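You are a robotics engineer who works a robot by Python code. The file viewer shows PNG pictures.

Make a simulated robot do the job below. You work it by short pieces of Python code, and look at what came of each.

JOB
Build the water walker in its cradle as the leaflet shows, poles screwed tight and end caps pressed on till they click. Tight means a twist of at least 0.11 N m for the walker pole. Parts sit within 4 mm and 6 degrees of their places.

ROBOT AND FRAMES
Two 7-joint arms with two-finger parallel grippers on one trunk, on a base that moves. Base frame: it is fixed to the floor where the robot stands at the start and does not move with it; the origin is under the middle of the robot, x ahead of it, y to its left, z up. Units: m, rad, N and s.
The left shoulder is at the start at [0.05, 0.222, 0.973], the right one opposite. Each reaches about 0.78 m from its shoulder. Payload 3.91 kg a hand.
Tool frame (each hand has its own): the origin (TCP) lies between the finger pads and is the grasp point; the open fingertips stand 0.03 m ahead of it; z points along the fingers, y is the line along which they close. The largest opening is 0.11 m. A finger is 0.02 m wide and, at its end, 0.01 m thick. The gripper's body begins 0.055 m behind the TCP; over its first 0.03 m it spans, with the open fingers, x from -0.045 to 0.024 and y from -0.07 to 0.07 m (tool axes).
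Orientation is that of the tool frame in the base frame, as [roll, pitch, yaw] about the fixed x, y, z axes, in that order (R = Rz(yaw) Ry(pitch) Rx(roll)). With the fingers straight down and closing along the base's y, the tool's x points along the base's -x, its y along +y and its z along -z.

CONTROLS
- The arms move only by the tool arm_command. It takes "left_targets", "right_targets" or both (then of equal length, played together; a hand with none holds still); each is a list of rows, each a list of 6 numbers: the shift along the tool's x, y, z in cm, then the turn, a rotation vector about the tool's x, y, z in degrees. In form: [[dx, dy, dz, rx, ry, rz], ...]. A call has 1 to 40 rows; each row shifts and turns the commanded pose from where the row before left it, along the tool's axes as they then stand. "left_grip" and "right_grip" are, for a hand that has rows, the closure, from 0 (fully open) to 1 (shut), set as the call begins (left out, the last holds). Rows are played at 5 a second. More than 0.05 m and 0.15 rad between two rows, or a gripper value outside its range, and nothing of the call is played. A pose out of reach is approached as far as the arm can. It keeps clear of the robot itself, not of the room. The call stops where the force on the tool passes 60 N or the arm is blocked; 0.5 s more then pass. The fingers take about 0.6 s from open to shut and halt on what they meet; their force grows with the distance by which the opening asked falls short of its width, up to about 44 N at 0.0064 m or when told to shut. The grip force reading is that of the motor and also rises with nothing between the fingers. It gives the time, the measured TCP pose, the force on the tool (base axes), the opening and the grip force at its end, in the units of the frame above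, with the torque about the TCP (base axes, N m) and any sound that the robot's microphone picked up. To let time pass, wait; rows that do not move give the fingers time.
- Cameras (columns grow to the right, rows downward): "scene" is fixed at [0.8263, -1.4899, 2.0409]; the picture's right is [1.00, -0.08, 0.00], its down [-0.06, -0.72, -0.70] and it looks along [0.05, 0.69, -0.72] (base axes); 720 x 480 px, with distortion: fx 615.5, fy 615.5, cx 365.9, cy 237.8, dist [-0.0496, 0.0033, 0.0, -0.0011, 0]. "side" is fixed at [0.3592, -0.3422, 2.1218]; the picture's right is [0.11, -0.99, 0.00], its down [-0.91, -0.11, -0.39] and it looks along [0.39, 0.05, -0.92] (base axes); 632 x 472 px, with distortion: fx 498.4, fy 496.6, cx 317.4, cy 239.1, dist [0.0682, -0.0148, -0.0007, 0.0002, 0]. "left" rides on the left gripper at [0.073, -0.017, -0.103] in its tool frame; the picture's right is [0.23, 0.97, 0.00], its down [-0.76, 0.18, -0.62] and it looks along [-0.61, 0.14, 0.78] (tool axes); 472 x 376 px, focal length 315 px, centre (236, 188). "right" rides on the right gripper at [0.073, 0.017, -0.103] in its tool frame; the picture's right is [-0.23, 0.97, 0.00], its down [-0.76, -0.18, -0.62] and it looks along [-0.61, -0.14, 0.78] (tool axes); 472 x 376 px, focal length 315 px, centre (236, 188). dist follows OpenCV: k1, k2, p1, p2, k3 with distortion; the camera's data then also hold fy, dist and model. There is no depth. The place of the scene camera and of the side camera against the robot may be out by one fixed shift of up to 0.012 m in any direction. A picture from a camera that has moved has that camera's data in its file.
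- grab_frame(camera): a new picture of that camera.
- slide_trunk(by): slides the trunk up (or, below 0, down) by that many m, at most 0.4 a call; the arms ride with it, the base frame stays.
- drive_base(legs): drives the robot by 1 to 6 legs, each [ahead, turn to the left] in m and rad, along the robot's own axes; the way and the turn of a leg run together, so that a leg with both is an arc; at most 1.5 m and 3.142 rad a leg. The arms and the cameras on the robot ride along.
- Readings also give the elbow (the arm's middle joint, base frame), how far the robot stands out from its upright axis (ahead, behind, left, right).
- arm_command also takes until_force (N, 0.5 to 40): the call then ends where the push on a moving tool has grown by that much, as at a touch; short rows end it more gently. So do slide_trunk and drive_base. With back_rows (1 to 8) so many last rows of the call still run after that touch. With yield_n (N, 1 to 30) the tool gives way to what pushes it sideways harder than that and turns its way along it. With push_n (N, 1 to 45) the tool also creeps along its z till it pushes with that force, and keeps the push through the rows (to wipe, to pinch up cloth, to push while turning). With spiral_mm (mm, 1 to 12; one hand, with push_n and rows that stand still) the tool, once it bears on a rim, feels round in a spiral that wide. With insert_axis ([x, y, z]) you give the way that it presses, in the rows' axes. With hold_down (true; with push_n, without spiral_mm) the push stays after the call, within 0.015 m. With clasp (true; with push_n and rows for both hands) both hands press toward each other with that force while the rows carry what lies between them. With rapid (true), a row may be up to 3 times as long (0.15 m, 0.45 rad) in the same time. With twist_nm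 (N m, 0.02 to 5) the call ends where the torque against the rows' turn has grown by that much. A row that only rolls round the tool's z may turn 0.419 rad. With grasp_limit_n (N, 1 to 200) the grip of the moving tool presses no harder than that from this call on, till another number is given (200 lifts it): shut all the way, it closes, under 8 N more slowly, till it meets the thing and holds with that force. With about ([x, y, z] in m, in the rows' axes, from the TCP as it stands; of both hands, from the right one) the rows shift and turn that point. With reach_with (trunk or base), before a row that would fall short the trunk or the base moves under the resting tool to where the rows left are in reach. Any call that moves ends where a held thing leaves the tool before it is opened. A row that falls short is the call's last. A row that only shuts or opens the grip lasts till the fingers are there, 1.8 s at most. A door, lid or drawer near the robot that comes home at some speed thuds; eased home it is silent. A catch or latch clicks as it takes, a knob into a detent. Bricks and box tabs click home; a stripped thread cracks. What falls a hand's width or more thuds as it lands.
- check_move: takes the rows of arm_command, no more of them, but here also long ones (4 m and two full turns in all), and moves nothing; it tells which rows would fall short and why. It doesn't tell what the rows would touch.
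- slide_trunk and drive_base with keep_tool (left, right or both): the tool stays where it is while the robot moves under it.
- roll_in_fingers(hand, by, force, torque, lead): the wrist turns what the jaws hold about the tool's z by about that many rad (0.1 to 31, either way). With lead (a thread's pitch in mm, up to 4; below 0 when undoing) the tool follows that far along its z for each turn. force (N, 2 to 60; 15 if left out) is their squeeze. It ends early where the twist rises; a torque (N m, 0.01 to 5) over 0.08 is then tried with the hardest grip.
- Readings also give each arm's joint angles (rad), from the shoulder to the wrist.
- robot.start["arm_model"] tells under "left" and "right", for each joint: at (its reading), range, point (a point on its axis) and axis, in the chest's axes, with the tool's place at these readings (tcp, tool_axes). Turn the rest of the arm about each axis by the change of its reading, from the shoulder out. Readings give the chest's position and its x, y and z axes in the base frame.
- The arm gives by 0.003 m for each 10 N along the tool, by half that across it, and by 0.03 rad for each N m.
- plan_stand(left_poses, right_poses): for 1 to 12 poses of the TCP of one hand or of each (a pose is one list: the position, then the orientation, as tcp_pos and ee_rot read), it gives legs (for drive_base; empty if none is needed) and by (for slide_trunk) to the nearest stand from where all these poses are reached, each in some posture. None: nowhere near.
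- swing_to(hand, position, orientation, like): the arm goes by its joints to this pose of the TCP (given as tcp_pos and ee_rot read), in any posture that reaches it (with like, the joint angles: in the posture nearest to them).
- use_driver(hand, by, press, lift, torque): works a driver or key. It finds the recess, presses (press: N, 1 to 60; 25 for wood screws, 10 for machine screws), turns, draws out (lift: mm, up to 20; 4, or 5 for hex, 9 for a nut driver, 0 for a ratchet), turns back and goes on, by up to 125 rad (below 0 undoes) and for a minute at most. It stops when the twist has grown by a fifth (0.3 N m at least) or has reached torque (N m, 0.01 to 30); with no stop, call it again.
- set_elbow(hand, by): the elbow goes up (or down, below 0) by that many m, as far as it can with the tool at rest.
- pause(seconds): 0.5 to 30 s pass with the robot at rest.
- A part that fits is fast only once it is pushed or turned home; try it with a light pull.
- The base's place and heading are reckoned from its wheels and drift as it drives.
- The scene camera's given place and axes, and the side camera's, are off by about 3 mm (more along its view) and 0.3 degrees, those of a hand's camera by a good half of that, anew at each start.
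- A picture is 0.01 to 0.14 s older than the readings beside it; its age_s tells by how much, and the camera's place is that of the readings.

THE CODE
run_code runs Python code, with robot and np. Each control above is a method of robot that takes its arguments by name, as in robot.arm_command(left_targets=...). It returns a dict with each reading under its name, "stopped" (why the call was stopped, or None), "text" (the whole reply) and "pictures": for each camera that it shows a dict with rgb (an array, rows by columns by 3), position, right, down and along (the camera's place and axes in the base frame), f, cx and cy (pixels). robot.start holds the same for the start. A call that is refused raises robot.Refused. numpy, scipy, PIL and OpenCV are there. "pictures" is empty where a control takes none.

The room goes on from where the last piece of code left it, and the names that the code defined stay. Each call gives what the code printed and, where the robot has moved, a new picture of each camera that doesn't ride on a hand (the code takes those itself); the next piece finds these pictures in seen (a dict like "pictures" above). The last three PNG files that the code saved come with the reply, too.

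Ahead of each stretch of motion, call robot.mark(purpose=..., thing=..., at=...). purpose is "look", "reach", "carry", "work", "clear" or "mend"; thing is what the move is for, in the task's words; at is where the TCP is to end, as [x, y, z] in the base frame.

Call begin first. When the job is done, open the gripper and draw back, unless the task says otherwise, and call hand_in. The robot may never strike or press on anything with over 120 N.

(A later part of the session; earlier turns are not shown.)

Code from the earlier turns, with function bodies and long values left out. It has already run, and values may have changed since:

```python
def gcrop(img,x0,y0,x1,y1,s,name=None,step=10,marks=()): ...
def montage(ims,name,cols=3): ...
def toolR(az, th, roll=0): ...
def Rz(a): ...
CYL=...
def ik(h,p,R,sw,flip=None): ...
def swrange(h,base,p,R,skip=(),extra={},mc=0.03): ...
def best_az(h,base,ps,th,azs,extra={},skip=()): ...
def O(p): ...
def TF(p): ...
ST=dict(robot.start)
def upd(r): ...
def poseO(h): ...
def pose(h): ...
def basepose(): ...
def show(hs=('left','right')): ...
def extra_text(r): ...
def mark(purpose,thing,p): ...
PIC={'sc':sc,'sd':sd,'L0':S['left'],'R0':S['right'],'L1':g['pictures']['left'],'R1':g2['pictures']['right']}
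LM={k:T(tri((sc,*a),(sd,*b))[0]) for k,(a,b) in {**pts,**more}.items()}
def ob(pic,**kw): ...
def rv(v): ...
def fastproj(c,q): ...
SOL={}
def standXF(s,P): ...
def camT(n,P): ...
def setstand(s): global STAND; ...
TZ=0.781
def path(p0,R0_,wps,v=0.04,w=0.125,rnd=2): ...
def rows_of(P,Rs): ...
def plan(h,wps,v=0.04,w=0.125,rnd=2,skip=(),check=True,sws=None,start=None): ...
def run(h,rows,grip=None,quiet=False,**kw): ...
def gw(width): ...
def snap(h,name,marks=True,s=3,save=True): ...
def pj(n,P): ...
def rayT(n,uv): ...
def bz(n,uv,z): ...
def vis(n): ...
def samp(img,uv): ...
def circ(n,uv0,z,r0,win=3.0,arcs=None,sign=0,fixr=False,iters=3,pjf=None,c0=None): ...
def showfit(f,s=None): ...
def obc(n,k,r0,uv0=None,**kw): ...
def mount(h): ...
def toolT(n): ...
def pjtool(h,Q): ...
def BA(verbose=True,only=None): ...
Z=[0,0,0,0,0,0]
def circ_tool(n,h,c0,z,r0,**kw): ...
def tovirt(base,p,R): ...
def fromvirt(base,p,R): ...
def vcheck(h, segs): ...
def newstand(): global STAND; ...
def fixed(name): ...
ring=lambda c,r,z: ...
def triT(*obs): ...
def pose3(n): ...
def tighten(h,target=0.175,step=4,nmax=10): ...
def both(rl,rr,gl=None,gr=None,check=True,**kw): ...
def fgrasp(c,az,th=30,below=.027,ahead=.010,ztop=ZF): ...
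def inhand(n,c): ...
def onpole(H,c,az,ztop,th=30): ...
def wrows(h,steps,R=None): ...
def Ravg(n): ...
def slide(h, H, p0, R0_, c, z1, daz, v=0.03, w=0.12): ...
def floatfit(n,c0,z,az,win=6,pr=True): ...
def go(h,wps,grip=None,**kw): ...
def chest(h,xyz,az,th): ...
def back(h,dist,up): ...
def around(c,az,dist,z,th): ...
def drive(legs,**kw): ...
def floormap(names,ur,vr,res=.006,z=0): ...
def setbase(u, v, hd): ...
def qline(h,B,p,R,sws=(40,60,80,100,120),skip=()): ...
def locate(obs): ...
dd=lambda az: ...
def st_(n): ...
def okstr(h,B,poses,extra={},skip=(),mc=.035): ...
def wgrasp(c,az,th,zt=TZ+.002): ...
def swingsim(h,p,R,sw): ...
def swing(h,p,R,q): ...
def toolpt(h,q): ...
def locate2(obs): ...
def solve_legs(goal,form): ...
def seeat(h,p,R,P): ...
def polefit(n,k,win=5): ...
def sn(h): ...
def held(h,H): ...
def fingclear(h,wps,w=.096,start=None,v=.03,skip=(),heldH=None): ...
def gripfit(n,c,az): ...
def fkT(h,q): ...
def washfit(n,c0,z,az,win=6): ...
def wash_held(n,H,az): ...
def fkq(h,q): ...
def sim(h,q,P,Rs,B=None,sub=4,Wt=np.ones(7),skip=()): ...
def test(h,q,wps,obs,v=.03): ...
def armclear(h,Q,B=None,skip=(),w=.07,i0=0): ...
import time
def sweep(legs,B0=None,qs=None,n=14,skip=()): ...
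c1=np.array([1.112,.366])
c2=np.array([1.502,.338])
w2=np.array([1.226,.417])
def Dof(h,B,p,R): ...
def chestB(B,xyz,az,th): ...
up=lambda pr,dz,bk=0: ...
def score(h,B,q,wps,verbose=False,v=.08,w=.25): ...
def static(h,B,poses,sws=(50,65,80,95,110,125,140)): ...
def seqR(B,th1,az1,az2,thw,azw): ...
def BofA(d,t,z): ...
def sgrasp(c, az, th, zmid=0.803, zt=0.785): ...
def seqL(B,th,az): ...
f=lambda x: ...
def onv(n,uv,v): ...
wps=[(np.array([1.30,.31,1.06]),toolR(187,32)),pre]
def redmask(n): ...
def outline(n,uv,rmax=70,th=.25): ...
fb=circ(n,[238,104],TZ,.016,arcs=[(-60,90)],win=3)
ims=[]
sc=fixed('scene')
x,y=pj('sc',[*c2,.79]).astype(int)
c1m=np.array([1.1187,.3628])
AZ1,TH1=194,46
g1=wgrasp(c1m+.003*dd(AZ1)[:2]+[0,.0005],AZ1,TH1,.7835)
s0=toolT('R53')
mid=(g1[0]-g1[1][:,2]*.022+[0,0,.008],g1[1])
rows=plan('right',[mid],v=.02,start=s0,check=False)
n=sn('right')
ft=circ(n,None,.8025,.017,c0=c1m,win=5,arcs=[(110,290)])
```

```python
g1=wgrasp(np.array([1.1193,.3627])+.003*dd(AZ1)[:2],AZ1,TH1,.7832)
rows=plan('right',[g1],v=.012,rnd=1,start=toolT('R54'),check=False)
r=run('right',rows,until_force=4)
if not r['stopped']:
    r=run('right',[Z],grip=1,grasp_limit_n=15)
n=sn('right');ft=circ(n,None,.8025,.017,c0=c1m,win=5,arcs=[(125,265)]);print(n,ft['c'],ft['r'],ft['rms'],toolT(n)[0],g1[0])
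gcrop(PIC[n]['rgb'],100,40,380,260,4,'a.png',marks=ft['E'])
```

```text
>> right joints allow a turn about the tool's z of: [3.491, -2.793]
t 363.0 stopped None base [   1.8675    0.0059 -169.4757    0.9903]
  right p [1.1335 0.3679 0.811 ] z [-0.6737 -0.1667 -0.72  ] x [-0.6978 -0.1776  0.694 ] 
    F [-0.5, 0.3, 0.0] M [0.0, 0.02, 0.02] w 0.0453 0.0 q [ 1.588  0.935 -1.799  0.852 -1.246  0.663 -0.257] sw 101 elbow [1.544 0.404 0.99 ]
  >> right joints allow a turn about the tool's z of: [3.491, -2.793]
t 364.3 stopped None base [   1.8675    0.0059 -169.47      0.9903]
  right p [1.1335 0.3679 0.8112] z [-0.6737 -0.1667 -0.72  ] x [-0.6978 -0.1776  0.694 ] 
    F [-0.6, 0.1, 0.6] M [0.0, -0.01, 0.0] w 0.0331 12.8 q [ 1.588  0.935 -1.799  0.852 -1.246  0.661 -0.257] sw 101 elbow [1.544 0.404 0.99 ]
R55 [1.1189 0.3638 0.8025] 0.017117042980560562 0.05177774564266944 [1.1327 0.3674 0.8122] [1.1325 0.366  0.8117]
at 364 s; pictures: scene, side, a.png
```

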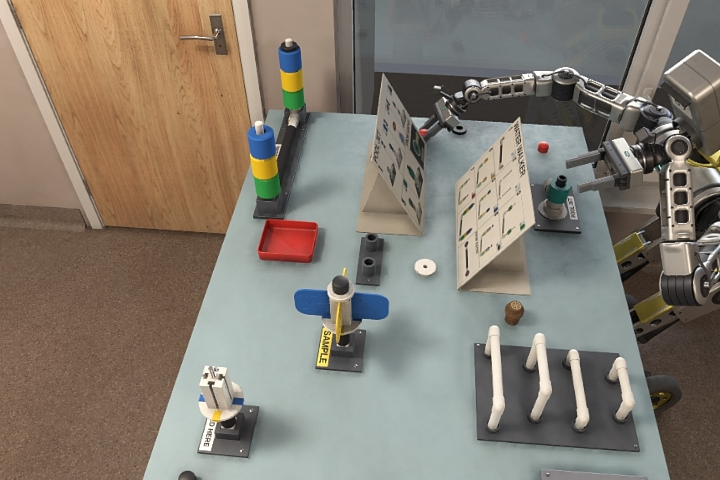

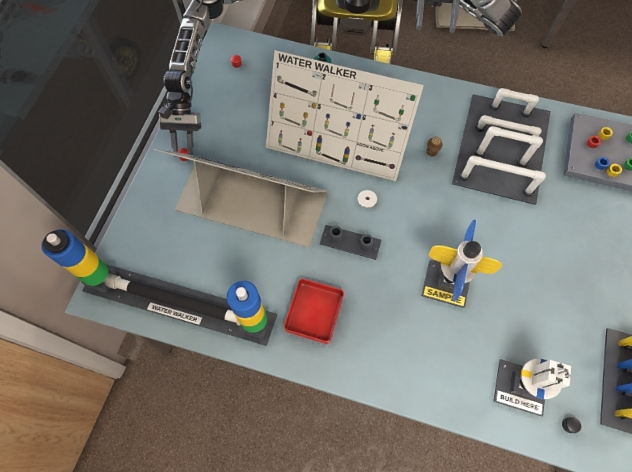

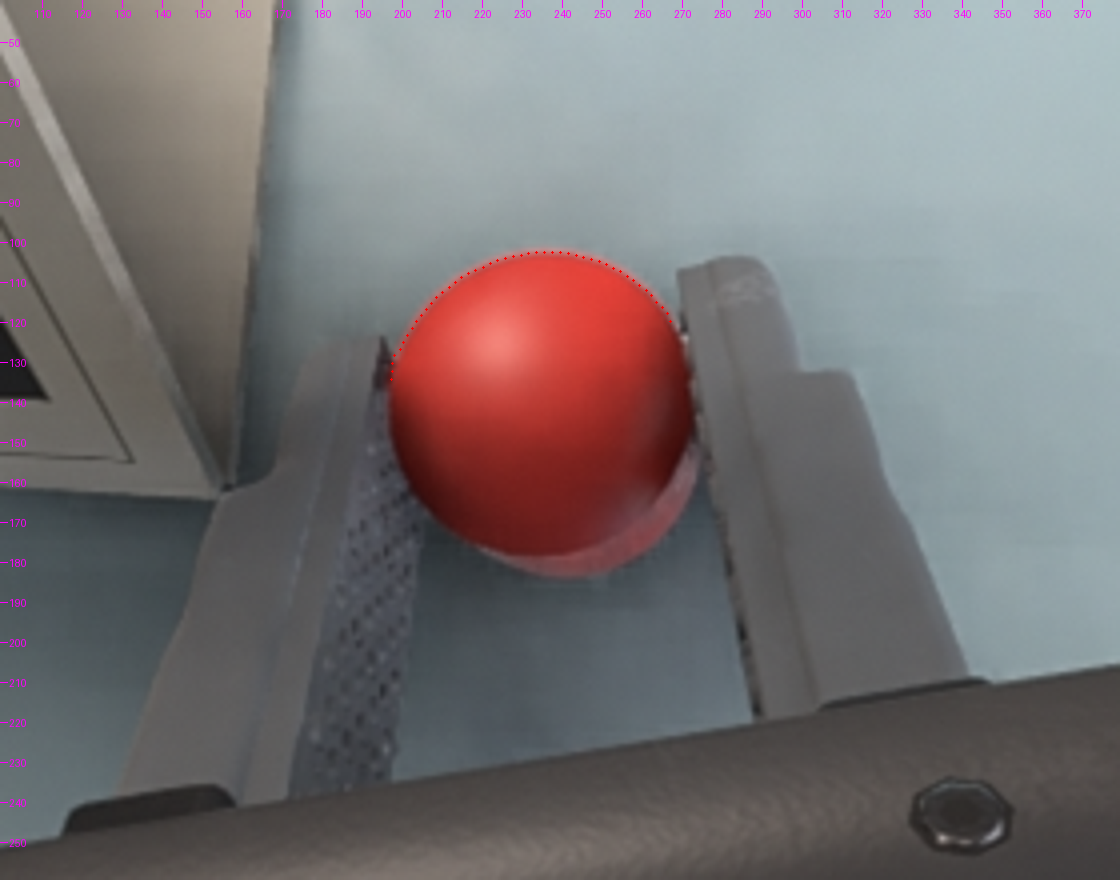

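```python
Hc=inhand('R55',ft['c']);print(Hc)
qR=np.array(ST['right_joint angles']);c2m=np.array([1.505,.337])
for az in (240,250,260):
    hv=onpole(Hc,c2m-.03*dd(az)[:2]+.015*dd(az-90)[:2],az,.86,TH1)
    wps=[up(pose('right'),.055,.035),(np.array([1.33,.37,.88]),toolR((AZ1+az)/2,TH1)),hv]
    P,Rs=path(*pose('right'),wps+[onpole(Hc,c2m,az,.826,TH1)]);Q,e=sim('right',qR,P,Rs)
    print(az,e,Q[-1].round(2),armclear('right',Q,w=.034,i0=2),'see',seeat('right',*hv,[*c2m,.8025]))
    p,R,J,E,Wr=fkq('right',Q[-1]);B=basepose();print('  elbow',Rz(np.radians(B[2]))@E+[B[0],B[1],B[3]],robot.check_move(right_targets=rows_of(P,Rs))['text'])
```

```text
(array([ 0.0035, -0.0002,  0.0169]), array([ 0.6958,  0.0047, -0.7182]))
240 0.00012484832766863172 [ 1.9   2.14 -1.81  2.13 -1.1   1.2  -0.94] ((0.066, 'winh', 10), (0.026, 'table', 13), 0.132) see [217.7076 120.6181]
  elbow [1.8636 0.4963 0.9391] every row is in reach
250 0.00012491142003496185 [ 1.87  2.06 -1.81  2.03 -1.    1.28 -1.13] ((0.067, 'winh', 11), (0.026, 'table', 13), 0.134) see [217.7076 120.6181]
  elbow [1.8419 0.5037 0.9501] every row is in reach
260 0.00010851292377230252 [ 1.83  1.97 -1.8   1.94 -0.93  1.37 -1.29] ((0.07, 'winh', 14), (0.026, 'table', 14), 0.133) see [217.7076 120.6181]
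  elbow [1.818  0.5093 0.9611] every row is in reach
at 364 s; pictures: scene, side
```

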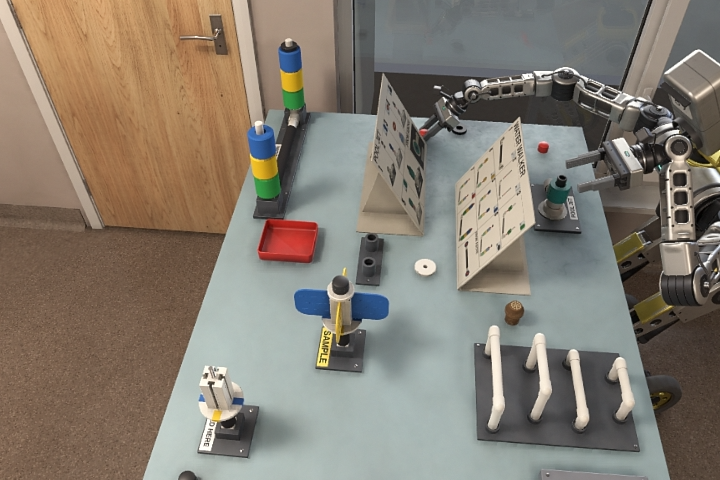

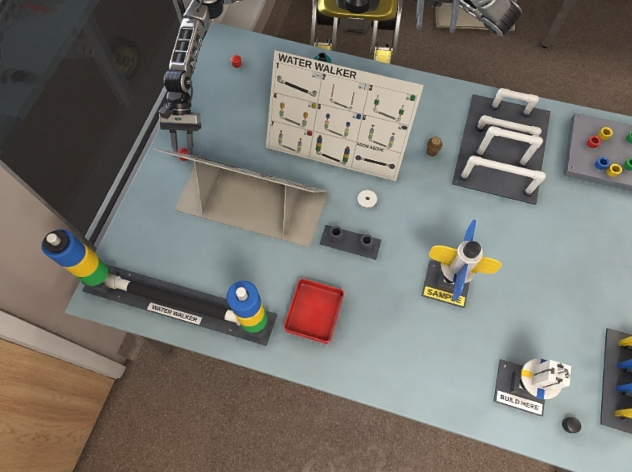

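```python
AZ2=245
hv=onpole(Hc,c2m-.035*dd(AZ2)[:2]+.045*dd(AZ2-90)[:2],AZ2,.852,TH1);print(hv[0],seeat('right',*hv,[*c2m,.8025]))
mark('carry','end cap',onpole(Hc,c2m,AZ2,.826,TH1)[0])
wps=[up(pose('right'),.05,.035),(np.array([1.32,.375,.88]),toolR(222,TH1)),hv]
r=go('right',wps,check=False)
n=sn('right');print(n)
gcrop(PIC[n]['rgb'],80,20,360,240,4,'a.png',marks=[pj(n,[*c2m,.8025])])
```

```text
[1.4849 0.4007 0.8617] [167.5962 119.1256]
  >> right joints allow a turn about the tool's z of: [5.411, -1.92]
t 367.1 stopped None base [   1.8658    0.0047 -169.47      0.9898]
  right p [1.4849 0.3981 0.86  ] z [-0.298  -0.6307 -0.7165] x [-0.3056 -0.6481  0.6976] 
    F [0.0, -0.4, -0.6] M [-0.01, -0.01, 0.03] w 0.0331 12.3 q [ 1.936  2.009 -1.761  1.848 -0.993  1.386 -1.107] sw 78 elbow [1.824 0.506 0.949]
R56
at 367 s; pictures: scene, side, a.png
```

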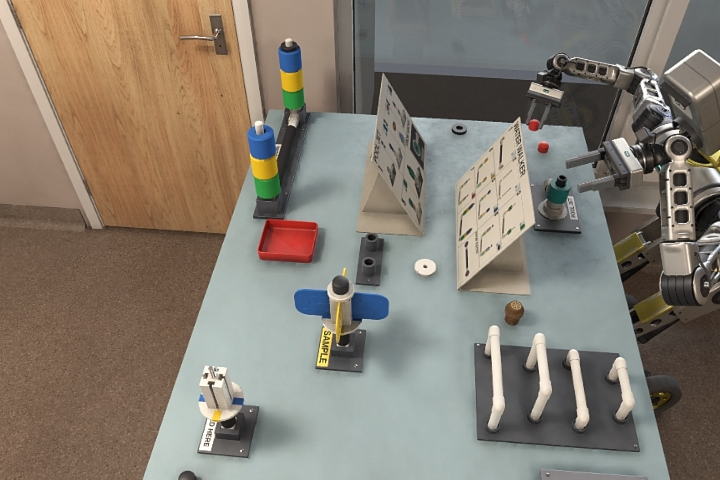

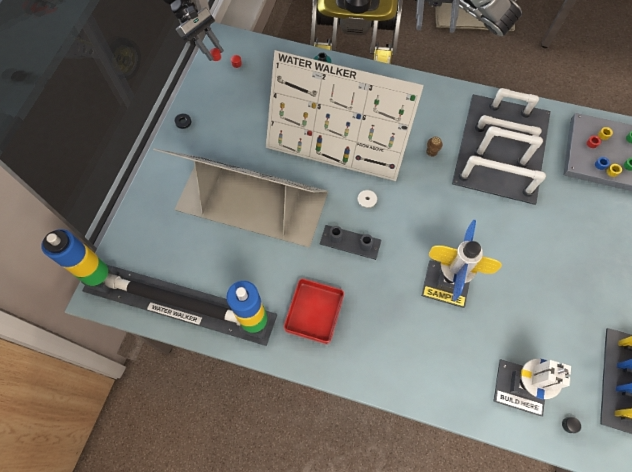

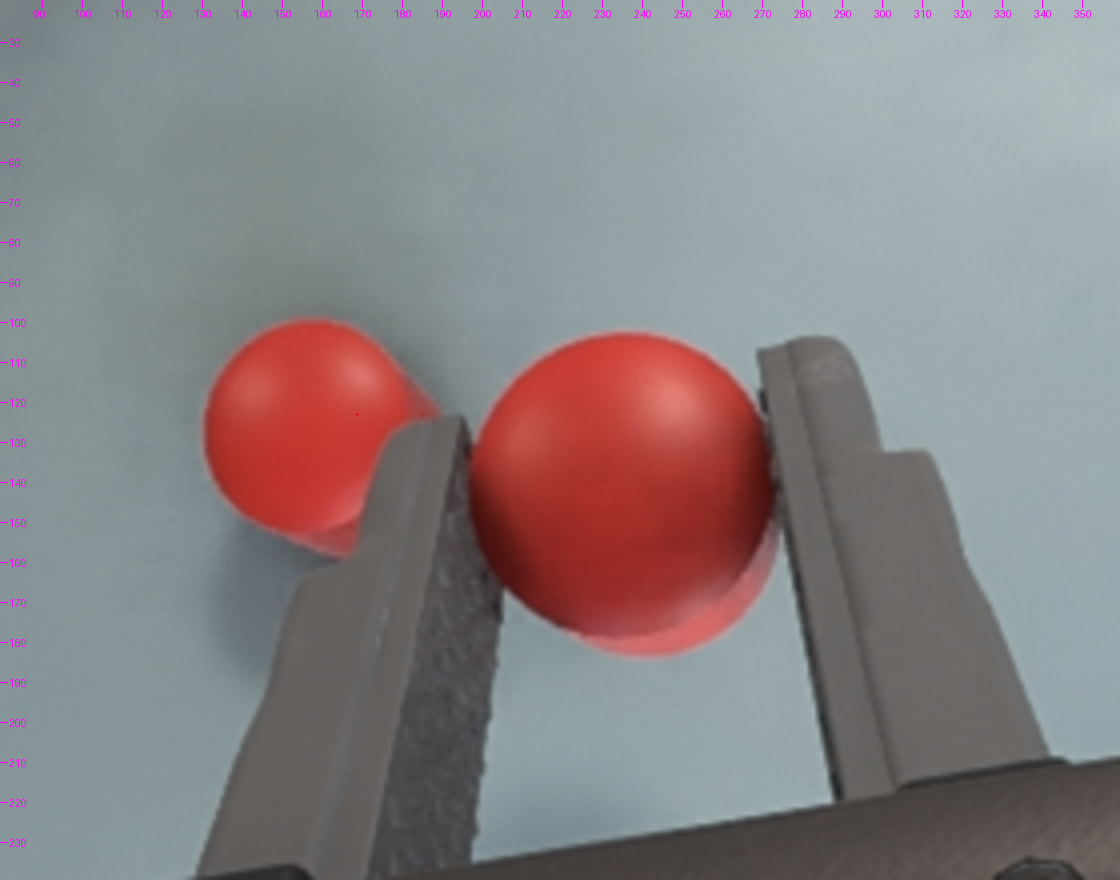

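```python
f2=circ('R56',[156,126],.8025,.017,win=3,arcs=[(225,400)]);print(f2['c'],f2['r'],f2['rms'],pose3('R56'))
c2m=f2['c'][:2]+(pose3('R56').mean(0)-toolT('R56')[0])[:2]
hv=onpole(Hc,c2m,AZ2,.835,TH1)
s0=st_('R56')
rows=plan('right',[(hv[0]*.8+s0[0]*.2+[0,0,.006],hv[1]),hv],v=.025,start=s0,check=False)
r=run('right',rows)
n,p,R,t,a=held('right',Hc);print('target',c2m)
sc=fixed('scene');sd=fixed('side')
x,y=pj('sc',[*c2,.805]).astype(int);i1=gcrop(sc,x-20,y-20,x+20,y+20,14)
x,y=pj('sd',[*c2,.805]).astype(int);i2=gcrop(sd,x-20,y-20,x+20,y+20,14)
ang_=np.radians(np.arange(0,360,10));ring=lambda c,z,r=.017:np.c_[c[0]+r*np.cos(ang_),c[1]+r*np.sin(ang_),np.full(36,z)]
i3=gcrop(PIC[n]['rgb'],180,90,292,202,5,marks=pj(n,ring(c2m+(toolT(n)[0]-p)[:2],.781)))
montage([i1,i2,i3],'a.png',3)
```

```text
[1.5129 0.3333 0.8025] 0.016921273107257957 0.09520942246802543 [[1.4849 0.3981 0.86  ]
 [1.4827 0.3974 0.8604]
 [1.4841 0.3983 0.8611]]
  >> right joints allow a turn about the tool's z of: [5.411, -2.094]
t 368.6 stopped None base [   1.866     0.0045 -169.47      0.9892]
  right p [1.5185 0.3465 0.8478] z [-0.2958 -0.6246 -0.7228] x [-0.305  -0.6553  0.6911] 
    F [0.1, -0.5, 0.4] M [-0.03, -0.04, -0.01] w 0.0331 12.0 q [ 1.899  2.126 -1.765  2.117 -1.049  1.283 -0.991] sw 79 elbow [1.858 0.501 0.94 ]
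R57 held top [1.5124 0.3337 0.8376] axis [-0.0038 -0.0053  1.    ]
target [1.5127 0.3329]
at 369 s; pictures: scene, side, a.png
```

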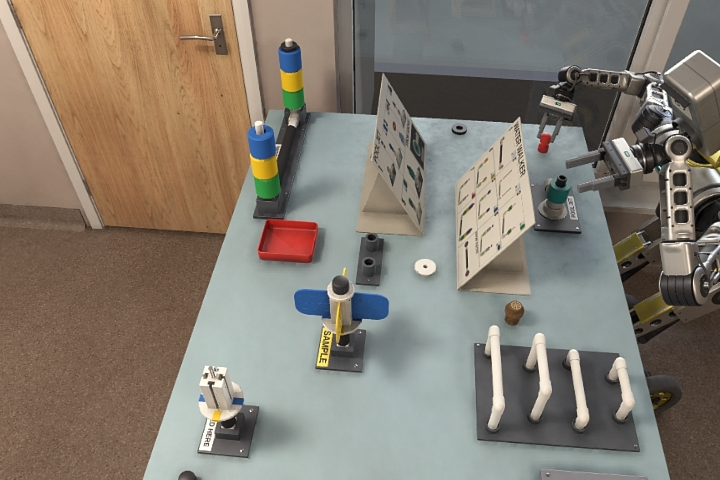

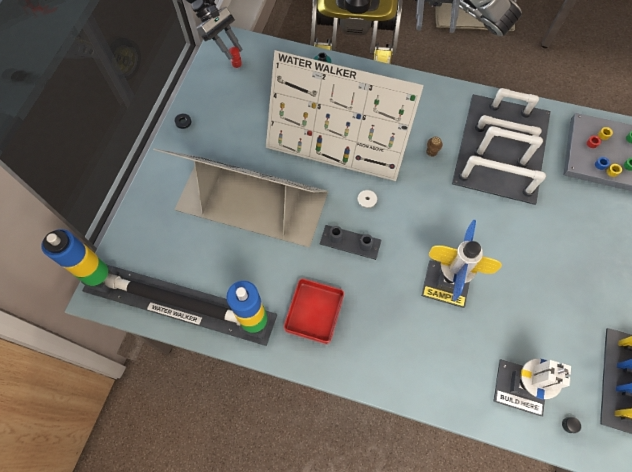

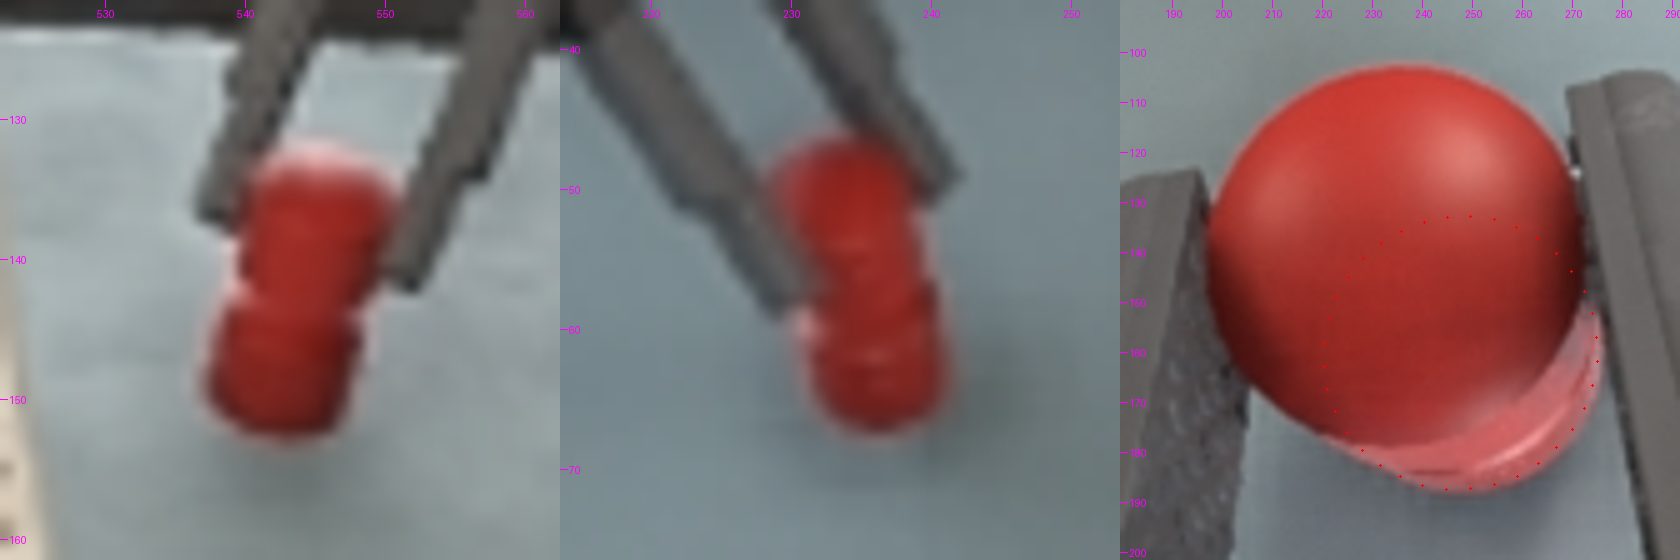

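```python
r=run('right',wrows('right',[[0,-.0003,-.004],[0,0,-.003]]+[[0,0,-.0015]]*5),until_force=2)
n,p,R,t,a=held('right',Hc)
sc=fixed('scene');sd=fixed('side')
x,y=pj('sc',[*c2,.805]).astype(int);i1=gcrop(sc,x-20,y-20,x+20,y+20,14)
x,y=pj('sd',[*c2,.805]).astype(int);i2=gcrop(sd,x-20,y-20,x+20,y+20,14)
i3=gcrop(PIC[n]['rgb'],180,90,292,202,5,marks=pj(n,ring(toolT(n)[0]+toolT(n)[1]@Hc[0],.781)))
montage([i1,i2,i3],'a.png',3)
```

```text
>> right joints allow a turn about the tool's z of: [5.411, -2.094]
  >> stopped in row 4 (right hand): the force on the tool changed by as much as was asked; the commanded pose now lies on the row's line, as far along as the tool got
t 369.8 stopped stopped in row 4 (right hand): the force on the tool changed by as much as was asked; the commanded pose now lies on the row's line, as far along as the tool got base [   1.8661    0.0045 -169.47      0.9893]
  right p [1.5188 0.3476 0.839 ] z [-0.3022 -0.6264 -0.7185] x [-0.2986 -0.6536  0.6954] 
    F [-0.2, 0.0, 0.8] M [0.01, -0.02, -0.01] w 0.0331 12.4 q [ 1.892  2.135 -1.791  2.115 -1.056  1.26  -1.021] sw 80 elbow [1.86  0.499 0.939]
R58 held top [1.5127 0.3345 0.8294] axis [ 0.0045 -0.004   1.    ]
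at 370 s; pictures: scene, side, a.png
```

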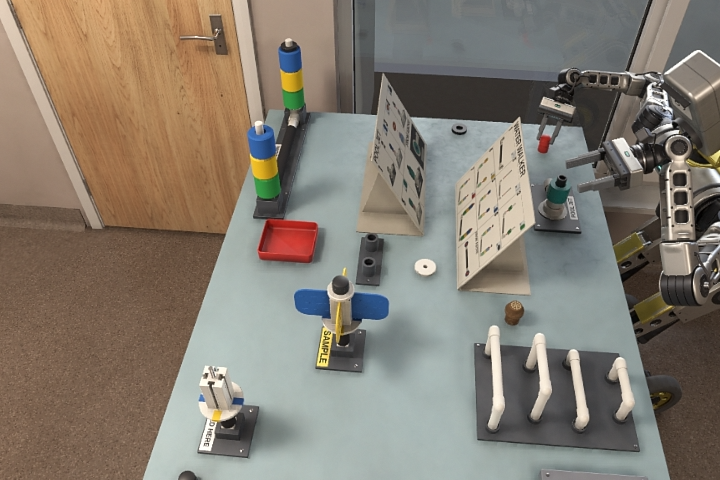

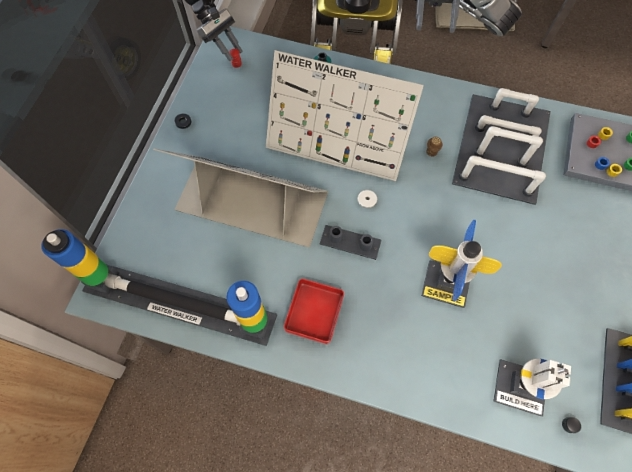

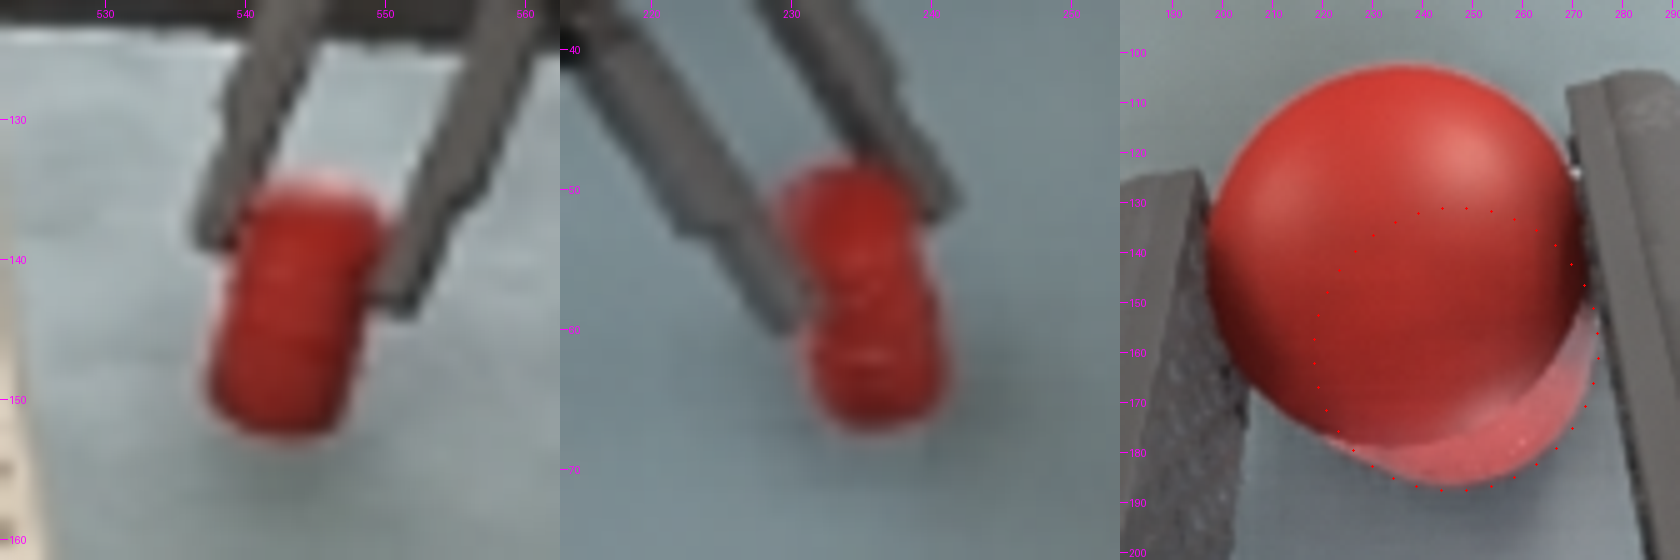

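```python
mark('clear','end cap',pose('right')[0]+[0,0,.05])
r=run('right',[Z],grip=gw(.045))
n=sn('right');p,R=toolT(n);t=p+R@Hc[0]
f=circ(n,None,t[2],.017,c0=t[:2],win=4,arcs=[(AZ2-70,AZ2+130)]);print(t,f['c'],f['r'],f['rms'])
sc=fixed('scene');sd=fixed('side')
x,y=pj('sc',[*c2,.805]).astype(int);i1=gcrop(sc,x-20,y-20,x+20,y+20,14)
x,y=pj('sd',[*c2,.805]).astype(int);i2=gcrop(sd,x-20,y-20,x+20,y+20,14)
i3=gcrop(PIC[n]['rgb'],180,90,292,202,5,marks=pj(n,ring(t,.781)))
montage([i1,i2,i3],'a.png',3)
```

```text
>> right joints allow a turn about the tool's z of: [5.411, -2.094]
t 370.4 stopped None base [   1.8661    0.0045 -169.47      0.9893]
  right p [1.5201 0.3476 0.8396] z [-0.3022 -0.6264 -0.7185] x [-0.2986 -0.6536  0.6954] 
    F [0.3, 1.1, 0.0] M [0.0, -0.01, 0.02] w 0.045 0.1 q [ 1.892  2.138 -1.789  2.119 -1.054  1.26  -1.021] sw 80 elbow [1.862 0.496 0.941]
[1.5131 0.3346 0.8293] [1.5117 0.3364 0.8293] 0.01684591941225581 0.08790379304214334
at 370 s; pictures: scene, side, a.png
```

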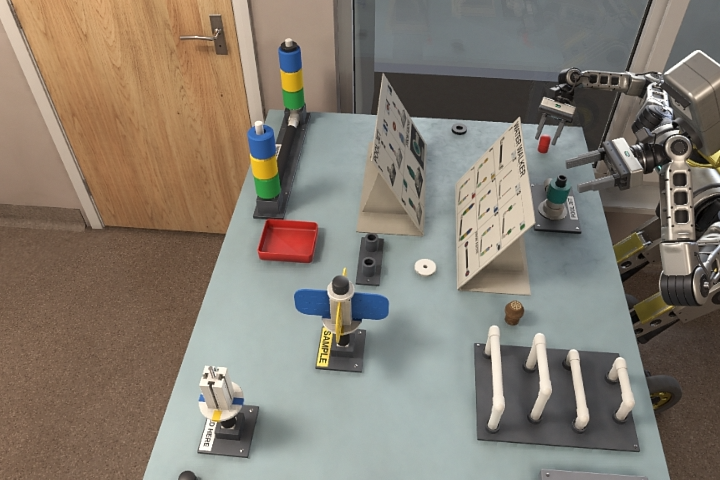

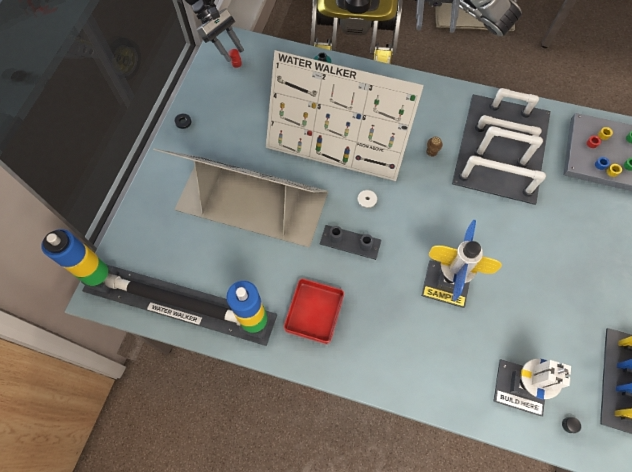

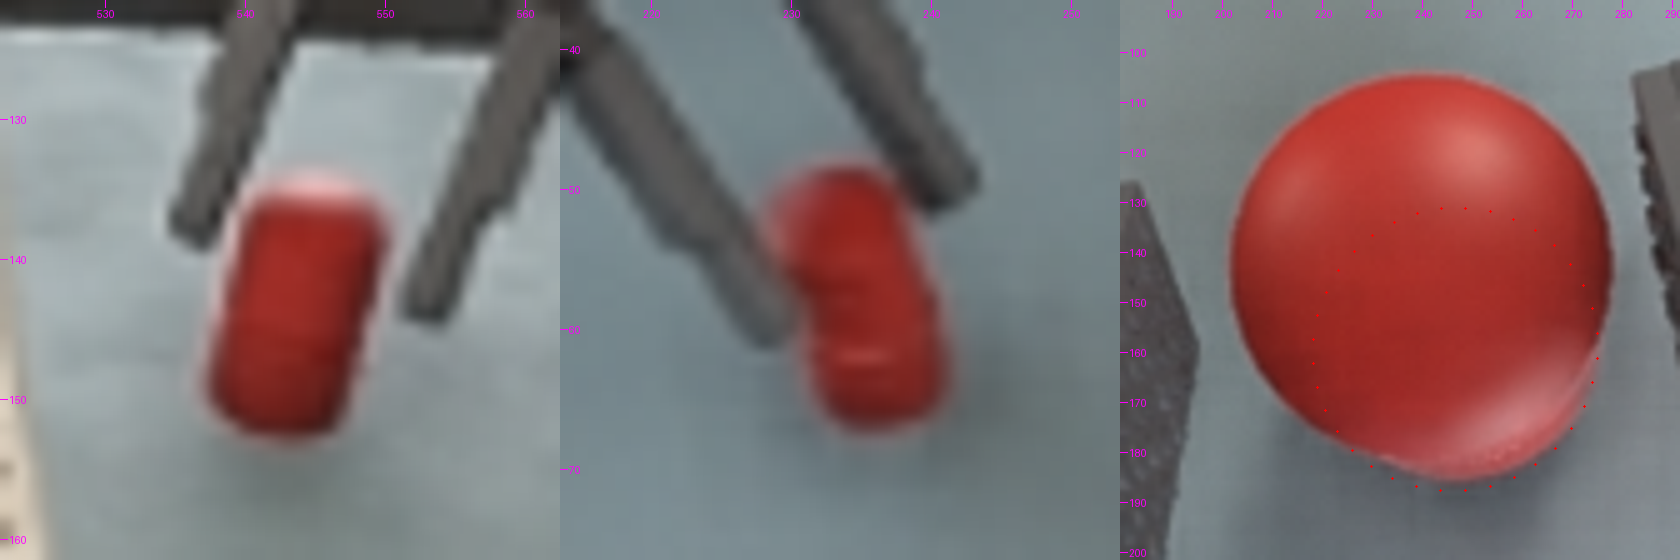

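```python
for k in range(3):
    n=sn('right');p,R=toolT(n);t=p+R@Hc[0]
    f=circ(n,None,t[2],.017,c0=f['c'][:2],win=4,arcs=[(AZ2-70,AZ2+130)]);print(n,(f['c']-t)*1000,f['r'],f['uv'],robot.grab_frame(camera='right').get('t'));time.sleep(.7)
sc=fixed('scene');sd=fixed('side')
x,y=pj('sc',[*c2,.805]).astype(int);i1=gcrop(sc,x-20,y-20,x+20,y+20,14)
x,y=pj('sd',[*c2,.805]).astype(int);i2=gcrop(sd,x-20,y-20,x+20,y+20,14)
i3=gcrop(PIC[n]['rgb'],185,90,297,202,5,marks=pj(n,ring(t,.781)))
montage([i1,i2,i3],'a.png',3)
```

```text
R60 [-1.3474  1.7647  0.    ] 0.01684692006889227 [238.6956 141.8336] None
R61 [-1.3648  1.7717  0.    ] 0.01684112338753975 [238.6975 141.8428] None
R62 [-1.3817  1.7798  0.    ] 0.016847379518350126 [238.7018 141.854 ] None
at 370 s; pictures: a.png
```

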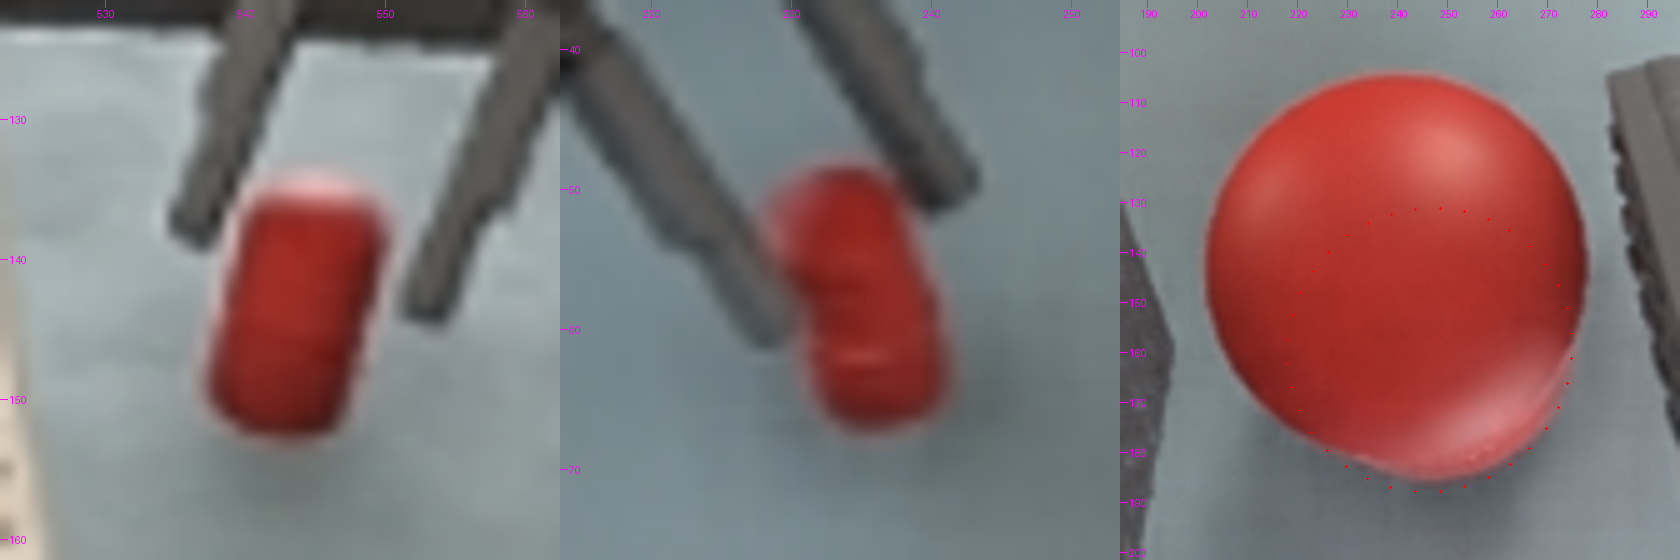

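```python
r=upd(robot.pause(seconds=1.0))
n=sn('right');p,R=toolT(n);t=p+R@Hc[0]
f=circ(n,None,t[2],.017,c0=f['c'][:2],win=4,arcs=[(AZ2-70,AZ2+130)]);print(n,(f['c']-t)*1000,f['r'],f['uv'])
w2m=w2+[.008,-.003];AZW,THW=200,60
gW=wgrasp(w2m,AZW,THW);preW=up(gW,.05,.02)
wps=[up(pose('right'),.045,.01),(np.array([1.40,.39,.895]),toolR(225,53)),preW]
P,Rs=path(*pose('right'),wps+[gW]);Q,e=sim('right',np.array(ST['right_joint angles']),P,Rs);print(e,Q[-1].round(2),armclear('right',Q,w=.07),seeat('right',*preW,[*w2m,.791]),robot.check_move(right_targets=rows_of(P,Rs))['text'])
print(P[:5].round(3))
```

```text
R63 [-1.3522  1.6948  0.    ] 0.0168372014144761 [238.4988 141.7553]
0.00010819639800261716 [ 1.66  1.27 -1.74  1.22 -1.39  1.   -0.26] ((0.068, 'winh', 2), (0.002, 'table', 11), 0.133) [239.8553 110.7845] every row is in reach
[[1.52  0.348 0.84 ]
 [1.521 0.35  0.849]
 [1.516 0.355 0.87 ]
 [1.494 0.364 0.885]
 [1.46  0.374 0.89 ]]
at 371 s; pictures: scene, side
```

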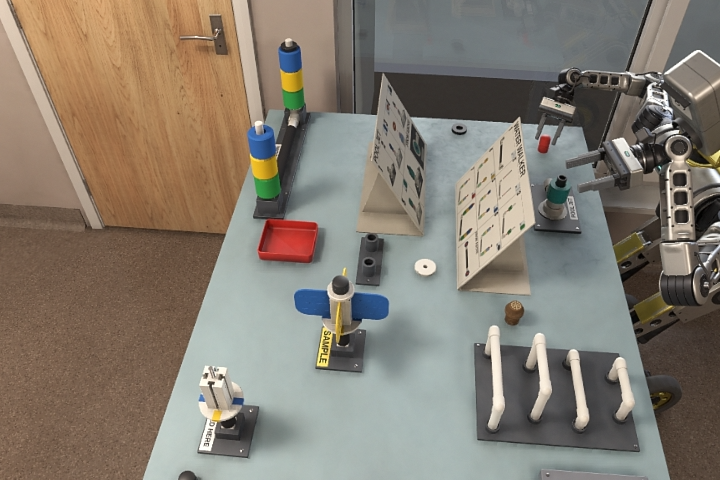

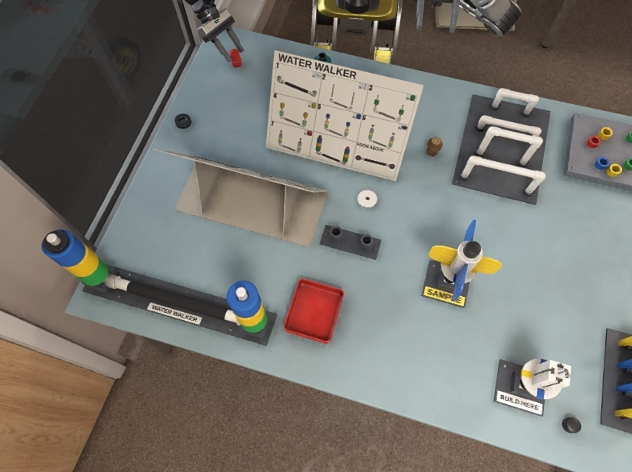

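```python
CYL['stack']=(1.5125,.335,.018,.834)
mark('reach','washer',gW[0])
wps=[up(pose('right'),.06,.01),(np.array([1.40,.39,.9]),toolR(225,53)),preW]
r=go('right',wps,grip=gw(.072),check=False)
n=sn('right');fo,fi,fb=washfit(n,w2m,.791,AZW)
gcrop(PIC[n]['rgb'],110,20,370,210,4,'a.png',marks=np.vstack([fo['E'],fi['E'],fb['E']]));print(pose3(n))
```

```text
>> right joints allow a turn about the tool's z of: [3.142, -2.618]
t 374.1 stopped None base [   1.8661    0.0052 -169.4757    0.9928]
  right p [1.2591 0.4238 0.8627] z [-0.4641 -0.17   -0.8693] x [-0.8159 -0.2999  0.4943] 
    F [0.1, -0.4, 0.8] M [0.0, -0.02, 0.0] w 0.0723 0.1 q [ 1.712  1.319 -1.634  1.279 -1.447  1.147 -0.229] sw 88 elbow [1.631 0.479 1.004]
R64 [1.2386 0.4161 0.791 ] r 0.0260 rms 0.09
R64 [1.2383 0.4161 0.791 ] r 0.0112 rms 0.08
R64 [1.2391 0.415  0.781 ] r 0.0264 rms 0.10
[[1.2591 0.4238 0.8627]
 [1.2584 0.4229 0.8629]
 [1.2598 0.423  0.8626]]
at 374 s; pictures: scene, side, a.png
```

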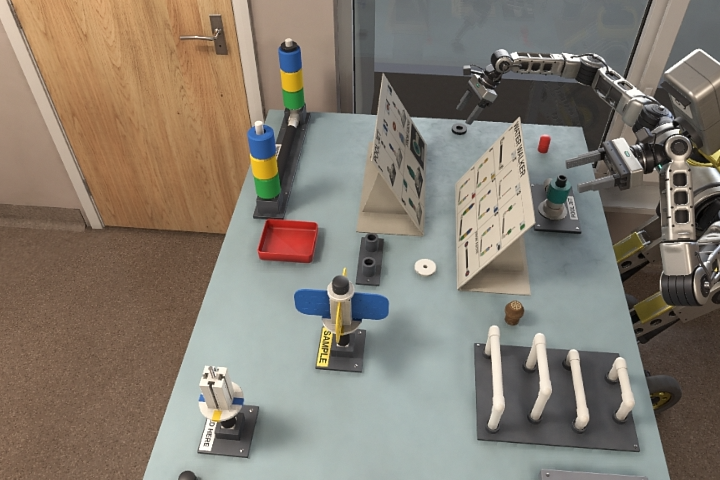

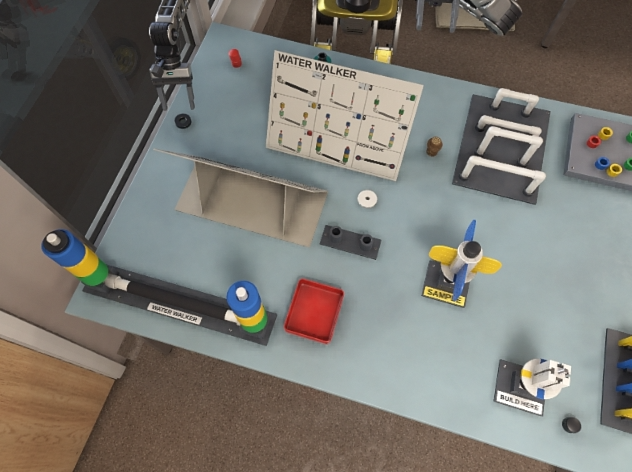

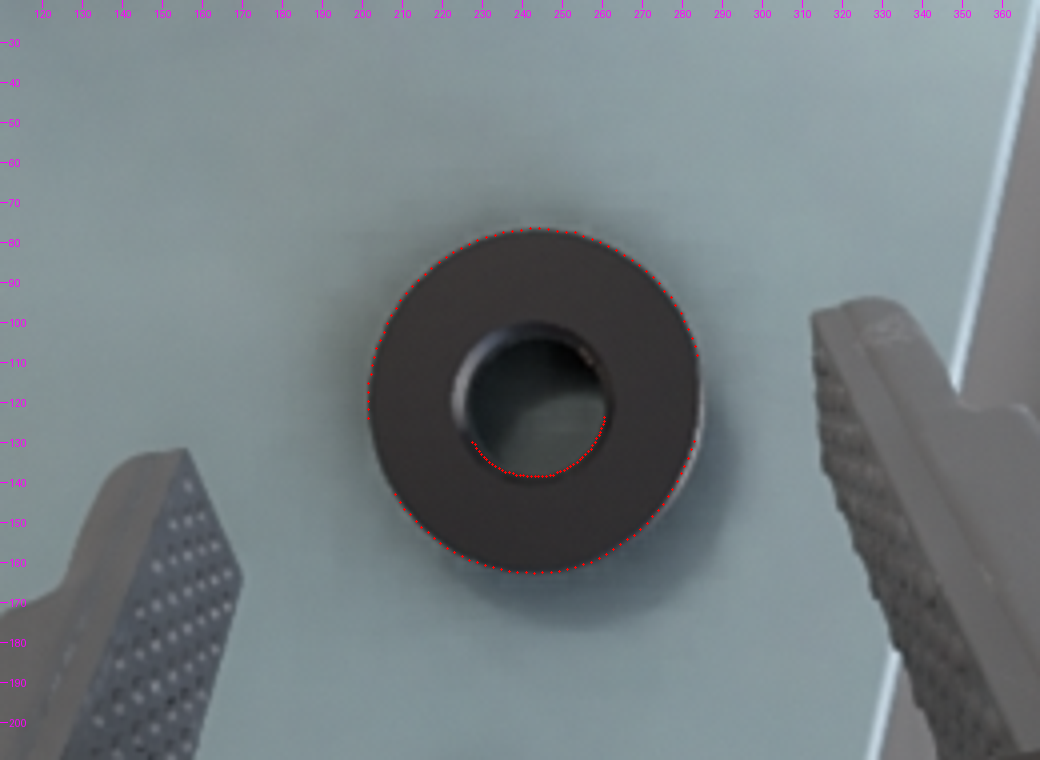

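```python
for Bn in ([.26,-.13,5,1.15],[.26,-.13,5,1.2]):
    print(Bn,[(az,static('right',Bn,[wgrasp(LM['PR'],az,60,z) for z in(1.064,1.11)])) for az in(0,20,40,60)])
w2m=fo['c'][:2];gW=wgrasp(w2m,AZW,THW,.7828)
mark('reach','washer',gW[0])
s0=toolT('R64')
r=run('right',plan('right',[up(gW,.014)],v=.025,rnd=1,start=s0,check=False),quiet=True)
n=sn('right');fo,fi,fb=washfit(n,w2m,.791,AZW);print(pose3(n))
s0=toolT(n);dz=pose3(n).mean(0)[2]-s0[0][2]
gW=wgrasp(fo['c'][:2],AZW,THW,.7828-dz)
assert np.linalg.norm(fo['c'][:2]-w2m)<.004
r=run('right',plan('right',[gW],v=.006,rnd=0,start=s0,check=False),until_force=4)
if not r['stopped']: r=run('right',[Z],grip=1,grasp_limit_n=16)
n=sn('right');fo=circ(n,None,.791,.026,c0=w2m,arcs=[(AZW-60,AZW+60),(AZW+120,AZW+240)],win=5);print(n,fo['c'],fo['r'],fo['rms'],pose3(n),gW[0])
gcrop(PIC[n]['rgb'],110,50,370,240,4,'a.png',marks=fo['E'])
```

```text
[0.26, -0.13, 5, 1.15] [(0, '666...s'), (20, '66....s'), (40, '6.....s'), (60, '6......')]
[0.26, -0.13, 5, 1.2] [(0, '666...s'), (20, '66....s'), (40, '6......'), (60, '.......')]
  >> right joints allow a turn about the tool's z of: [3.142, -2.618]
R65 [1.2385 0.4172 0.791 ] r 0.0259 rms 0.08
R65 [1.2381 0.417  0.791 ] r 0.0113 rms 0.10
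R65 [1.2395 0.416  0.781 ] r 0.0268 rms 0.10
[[1.2469 0.4191 0.8267]
 [1.2458 0.4191 0.8272]
 [1.2472 0.4204 0.8252]]
  >> right joints allow a turn about the tool's z of: [3.142, -2.618]
t 376.2 stopped None base [   1.866     0.0052 -169.47      0.9928]
  right p [1.2452 0.4201 0.8148] z [-0.4759 -0.1679 -0.8633] x [-0.8121 -0.293   0.5047] 
    F [0.4, 0.6, -0.5] M [-0.03, -0.01, -0.01] w 0.0723 0.1 q [ 1.599  1.281 -1.655  1.232 -1.424  1.004 -0.248] sw 93 elbow [1.624 0.47  0.993]
  >> right joints allow a turn about the tool's z of: [3.142, -2.618]
t 378.3 stopped None base [   1.866     0.0052 -169.47      0.9928]
  right p [1.2452 0.4199 0.8147] z [-0.4698 -0.1646 -0.8673] x [-0.8159 -0.2943  0.4977] 
    F [0.5, 0.1, -0.1] M [-0.01, 0.02, -0.01] w 0.0511 13.5 q [ 1.6    1.278 -1.655  1.227 -1.424  1.012 -0.25 ] sw 93 elbow [1.624 0.471 0.997]
R66 [1.2378 0.4176 0.791 ] 0.026010631027483796 0.132946742090717 [[1.2452 0.4199 0.8147]
 [1.2449 0.4206 0.8155]
 [1.246  0.4205 0.8153]] [1.2473 0.4204 0.8126]
at 378 s; pictures: scene, side, a.png
```

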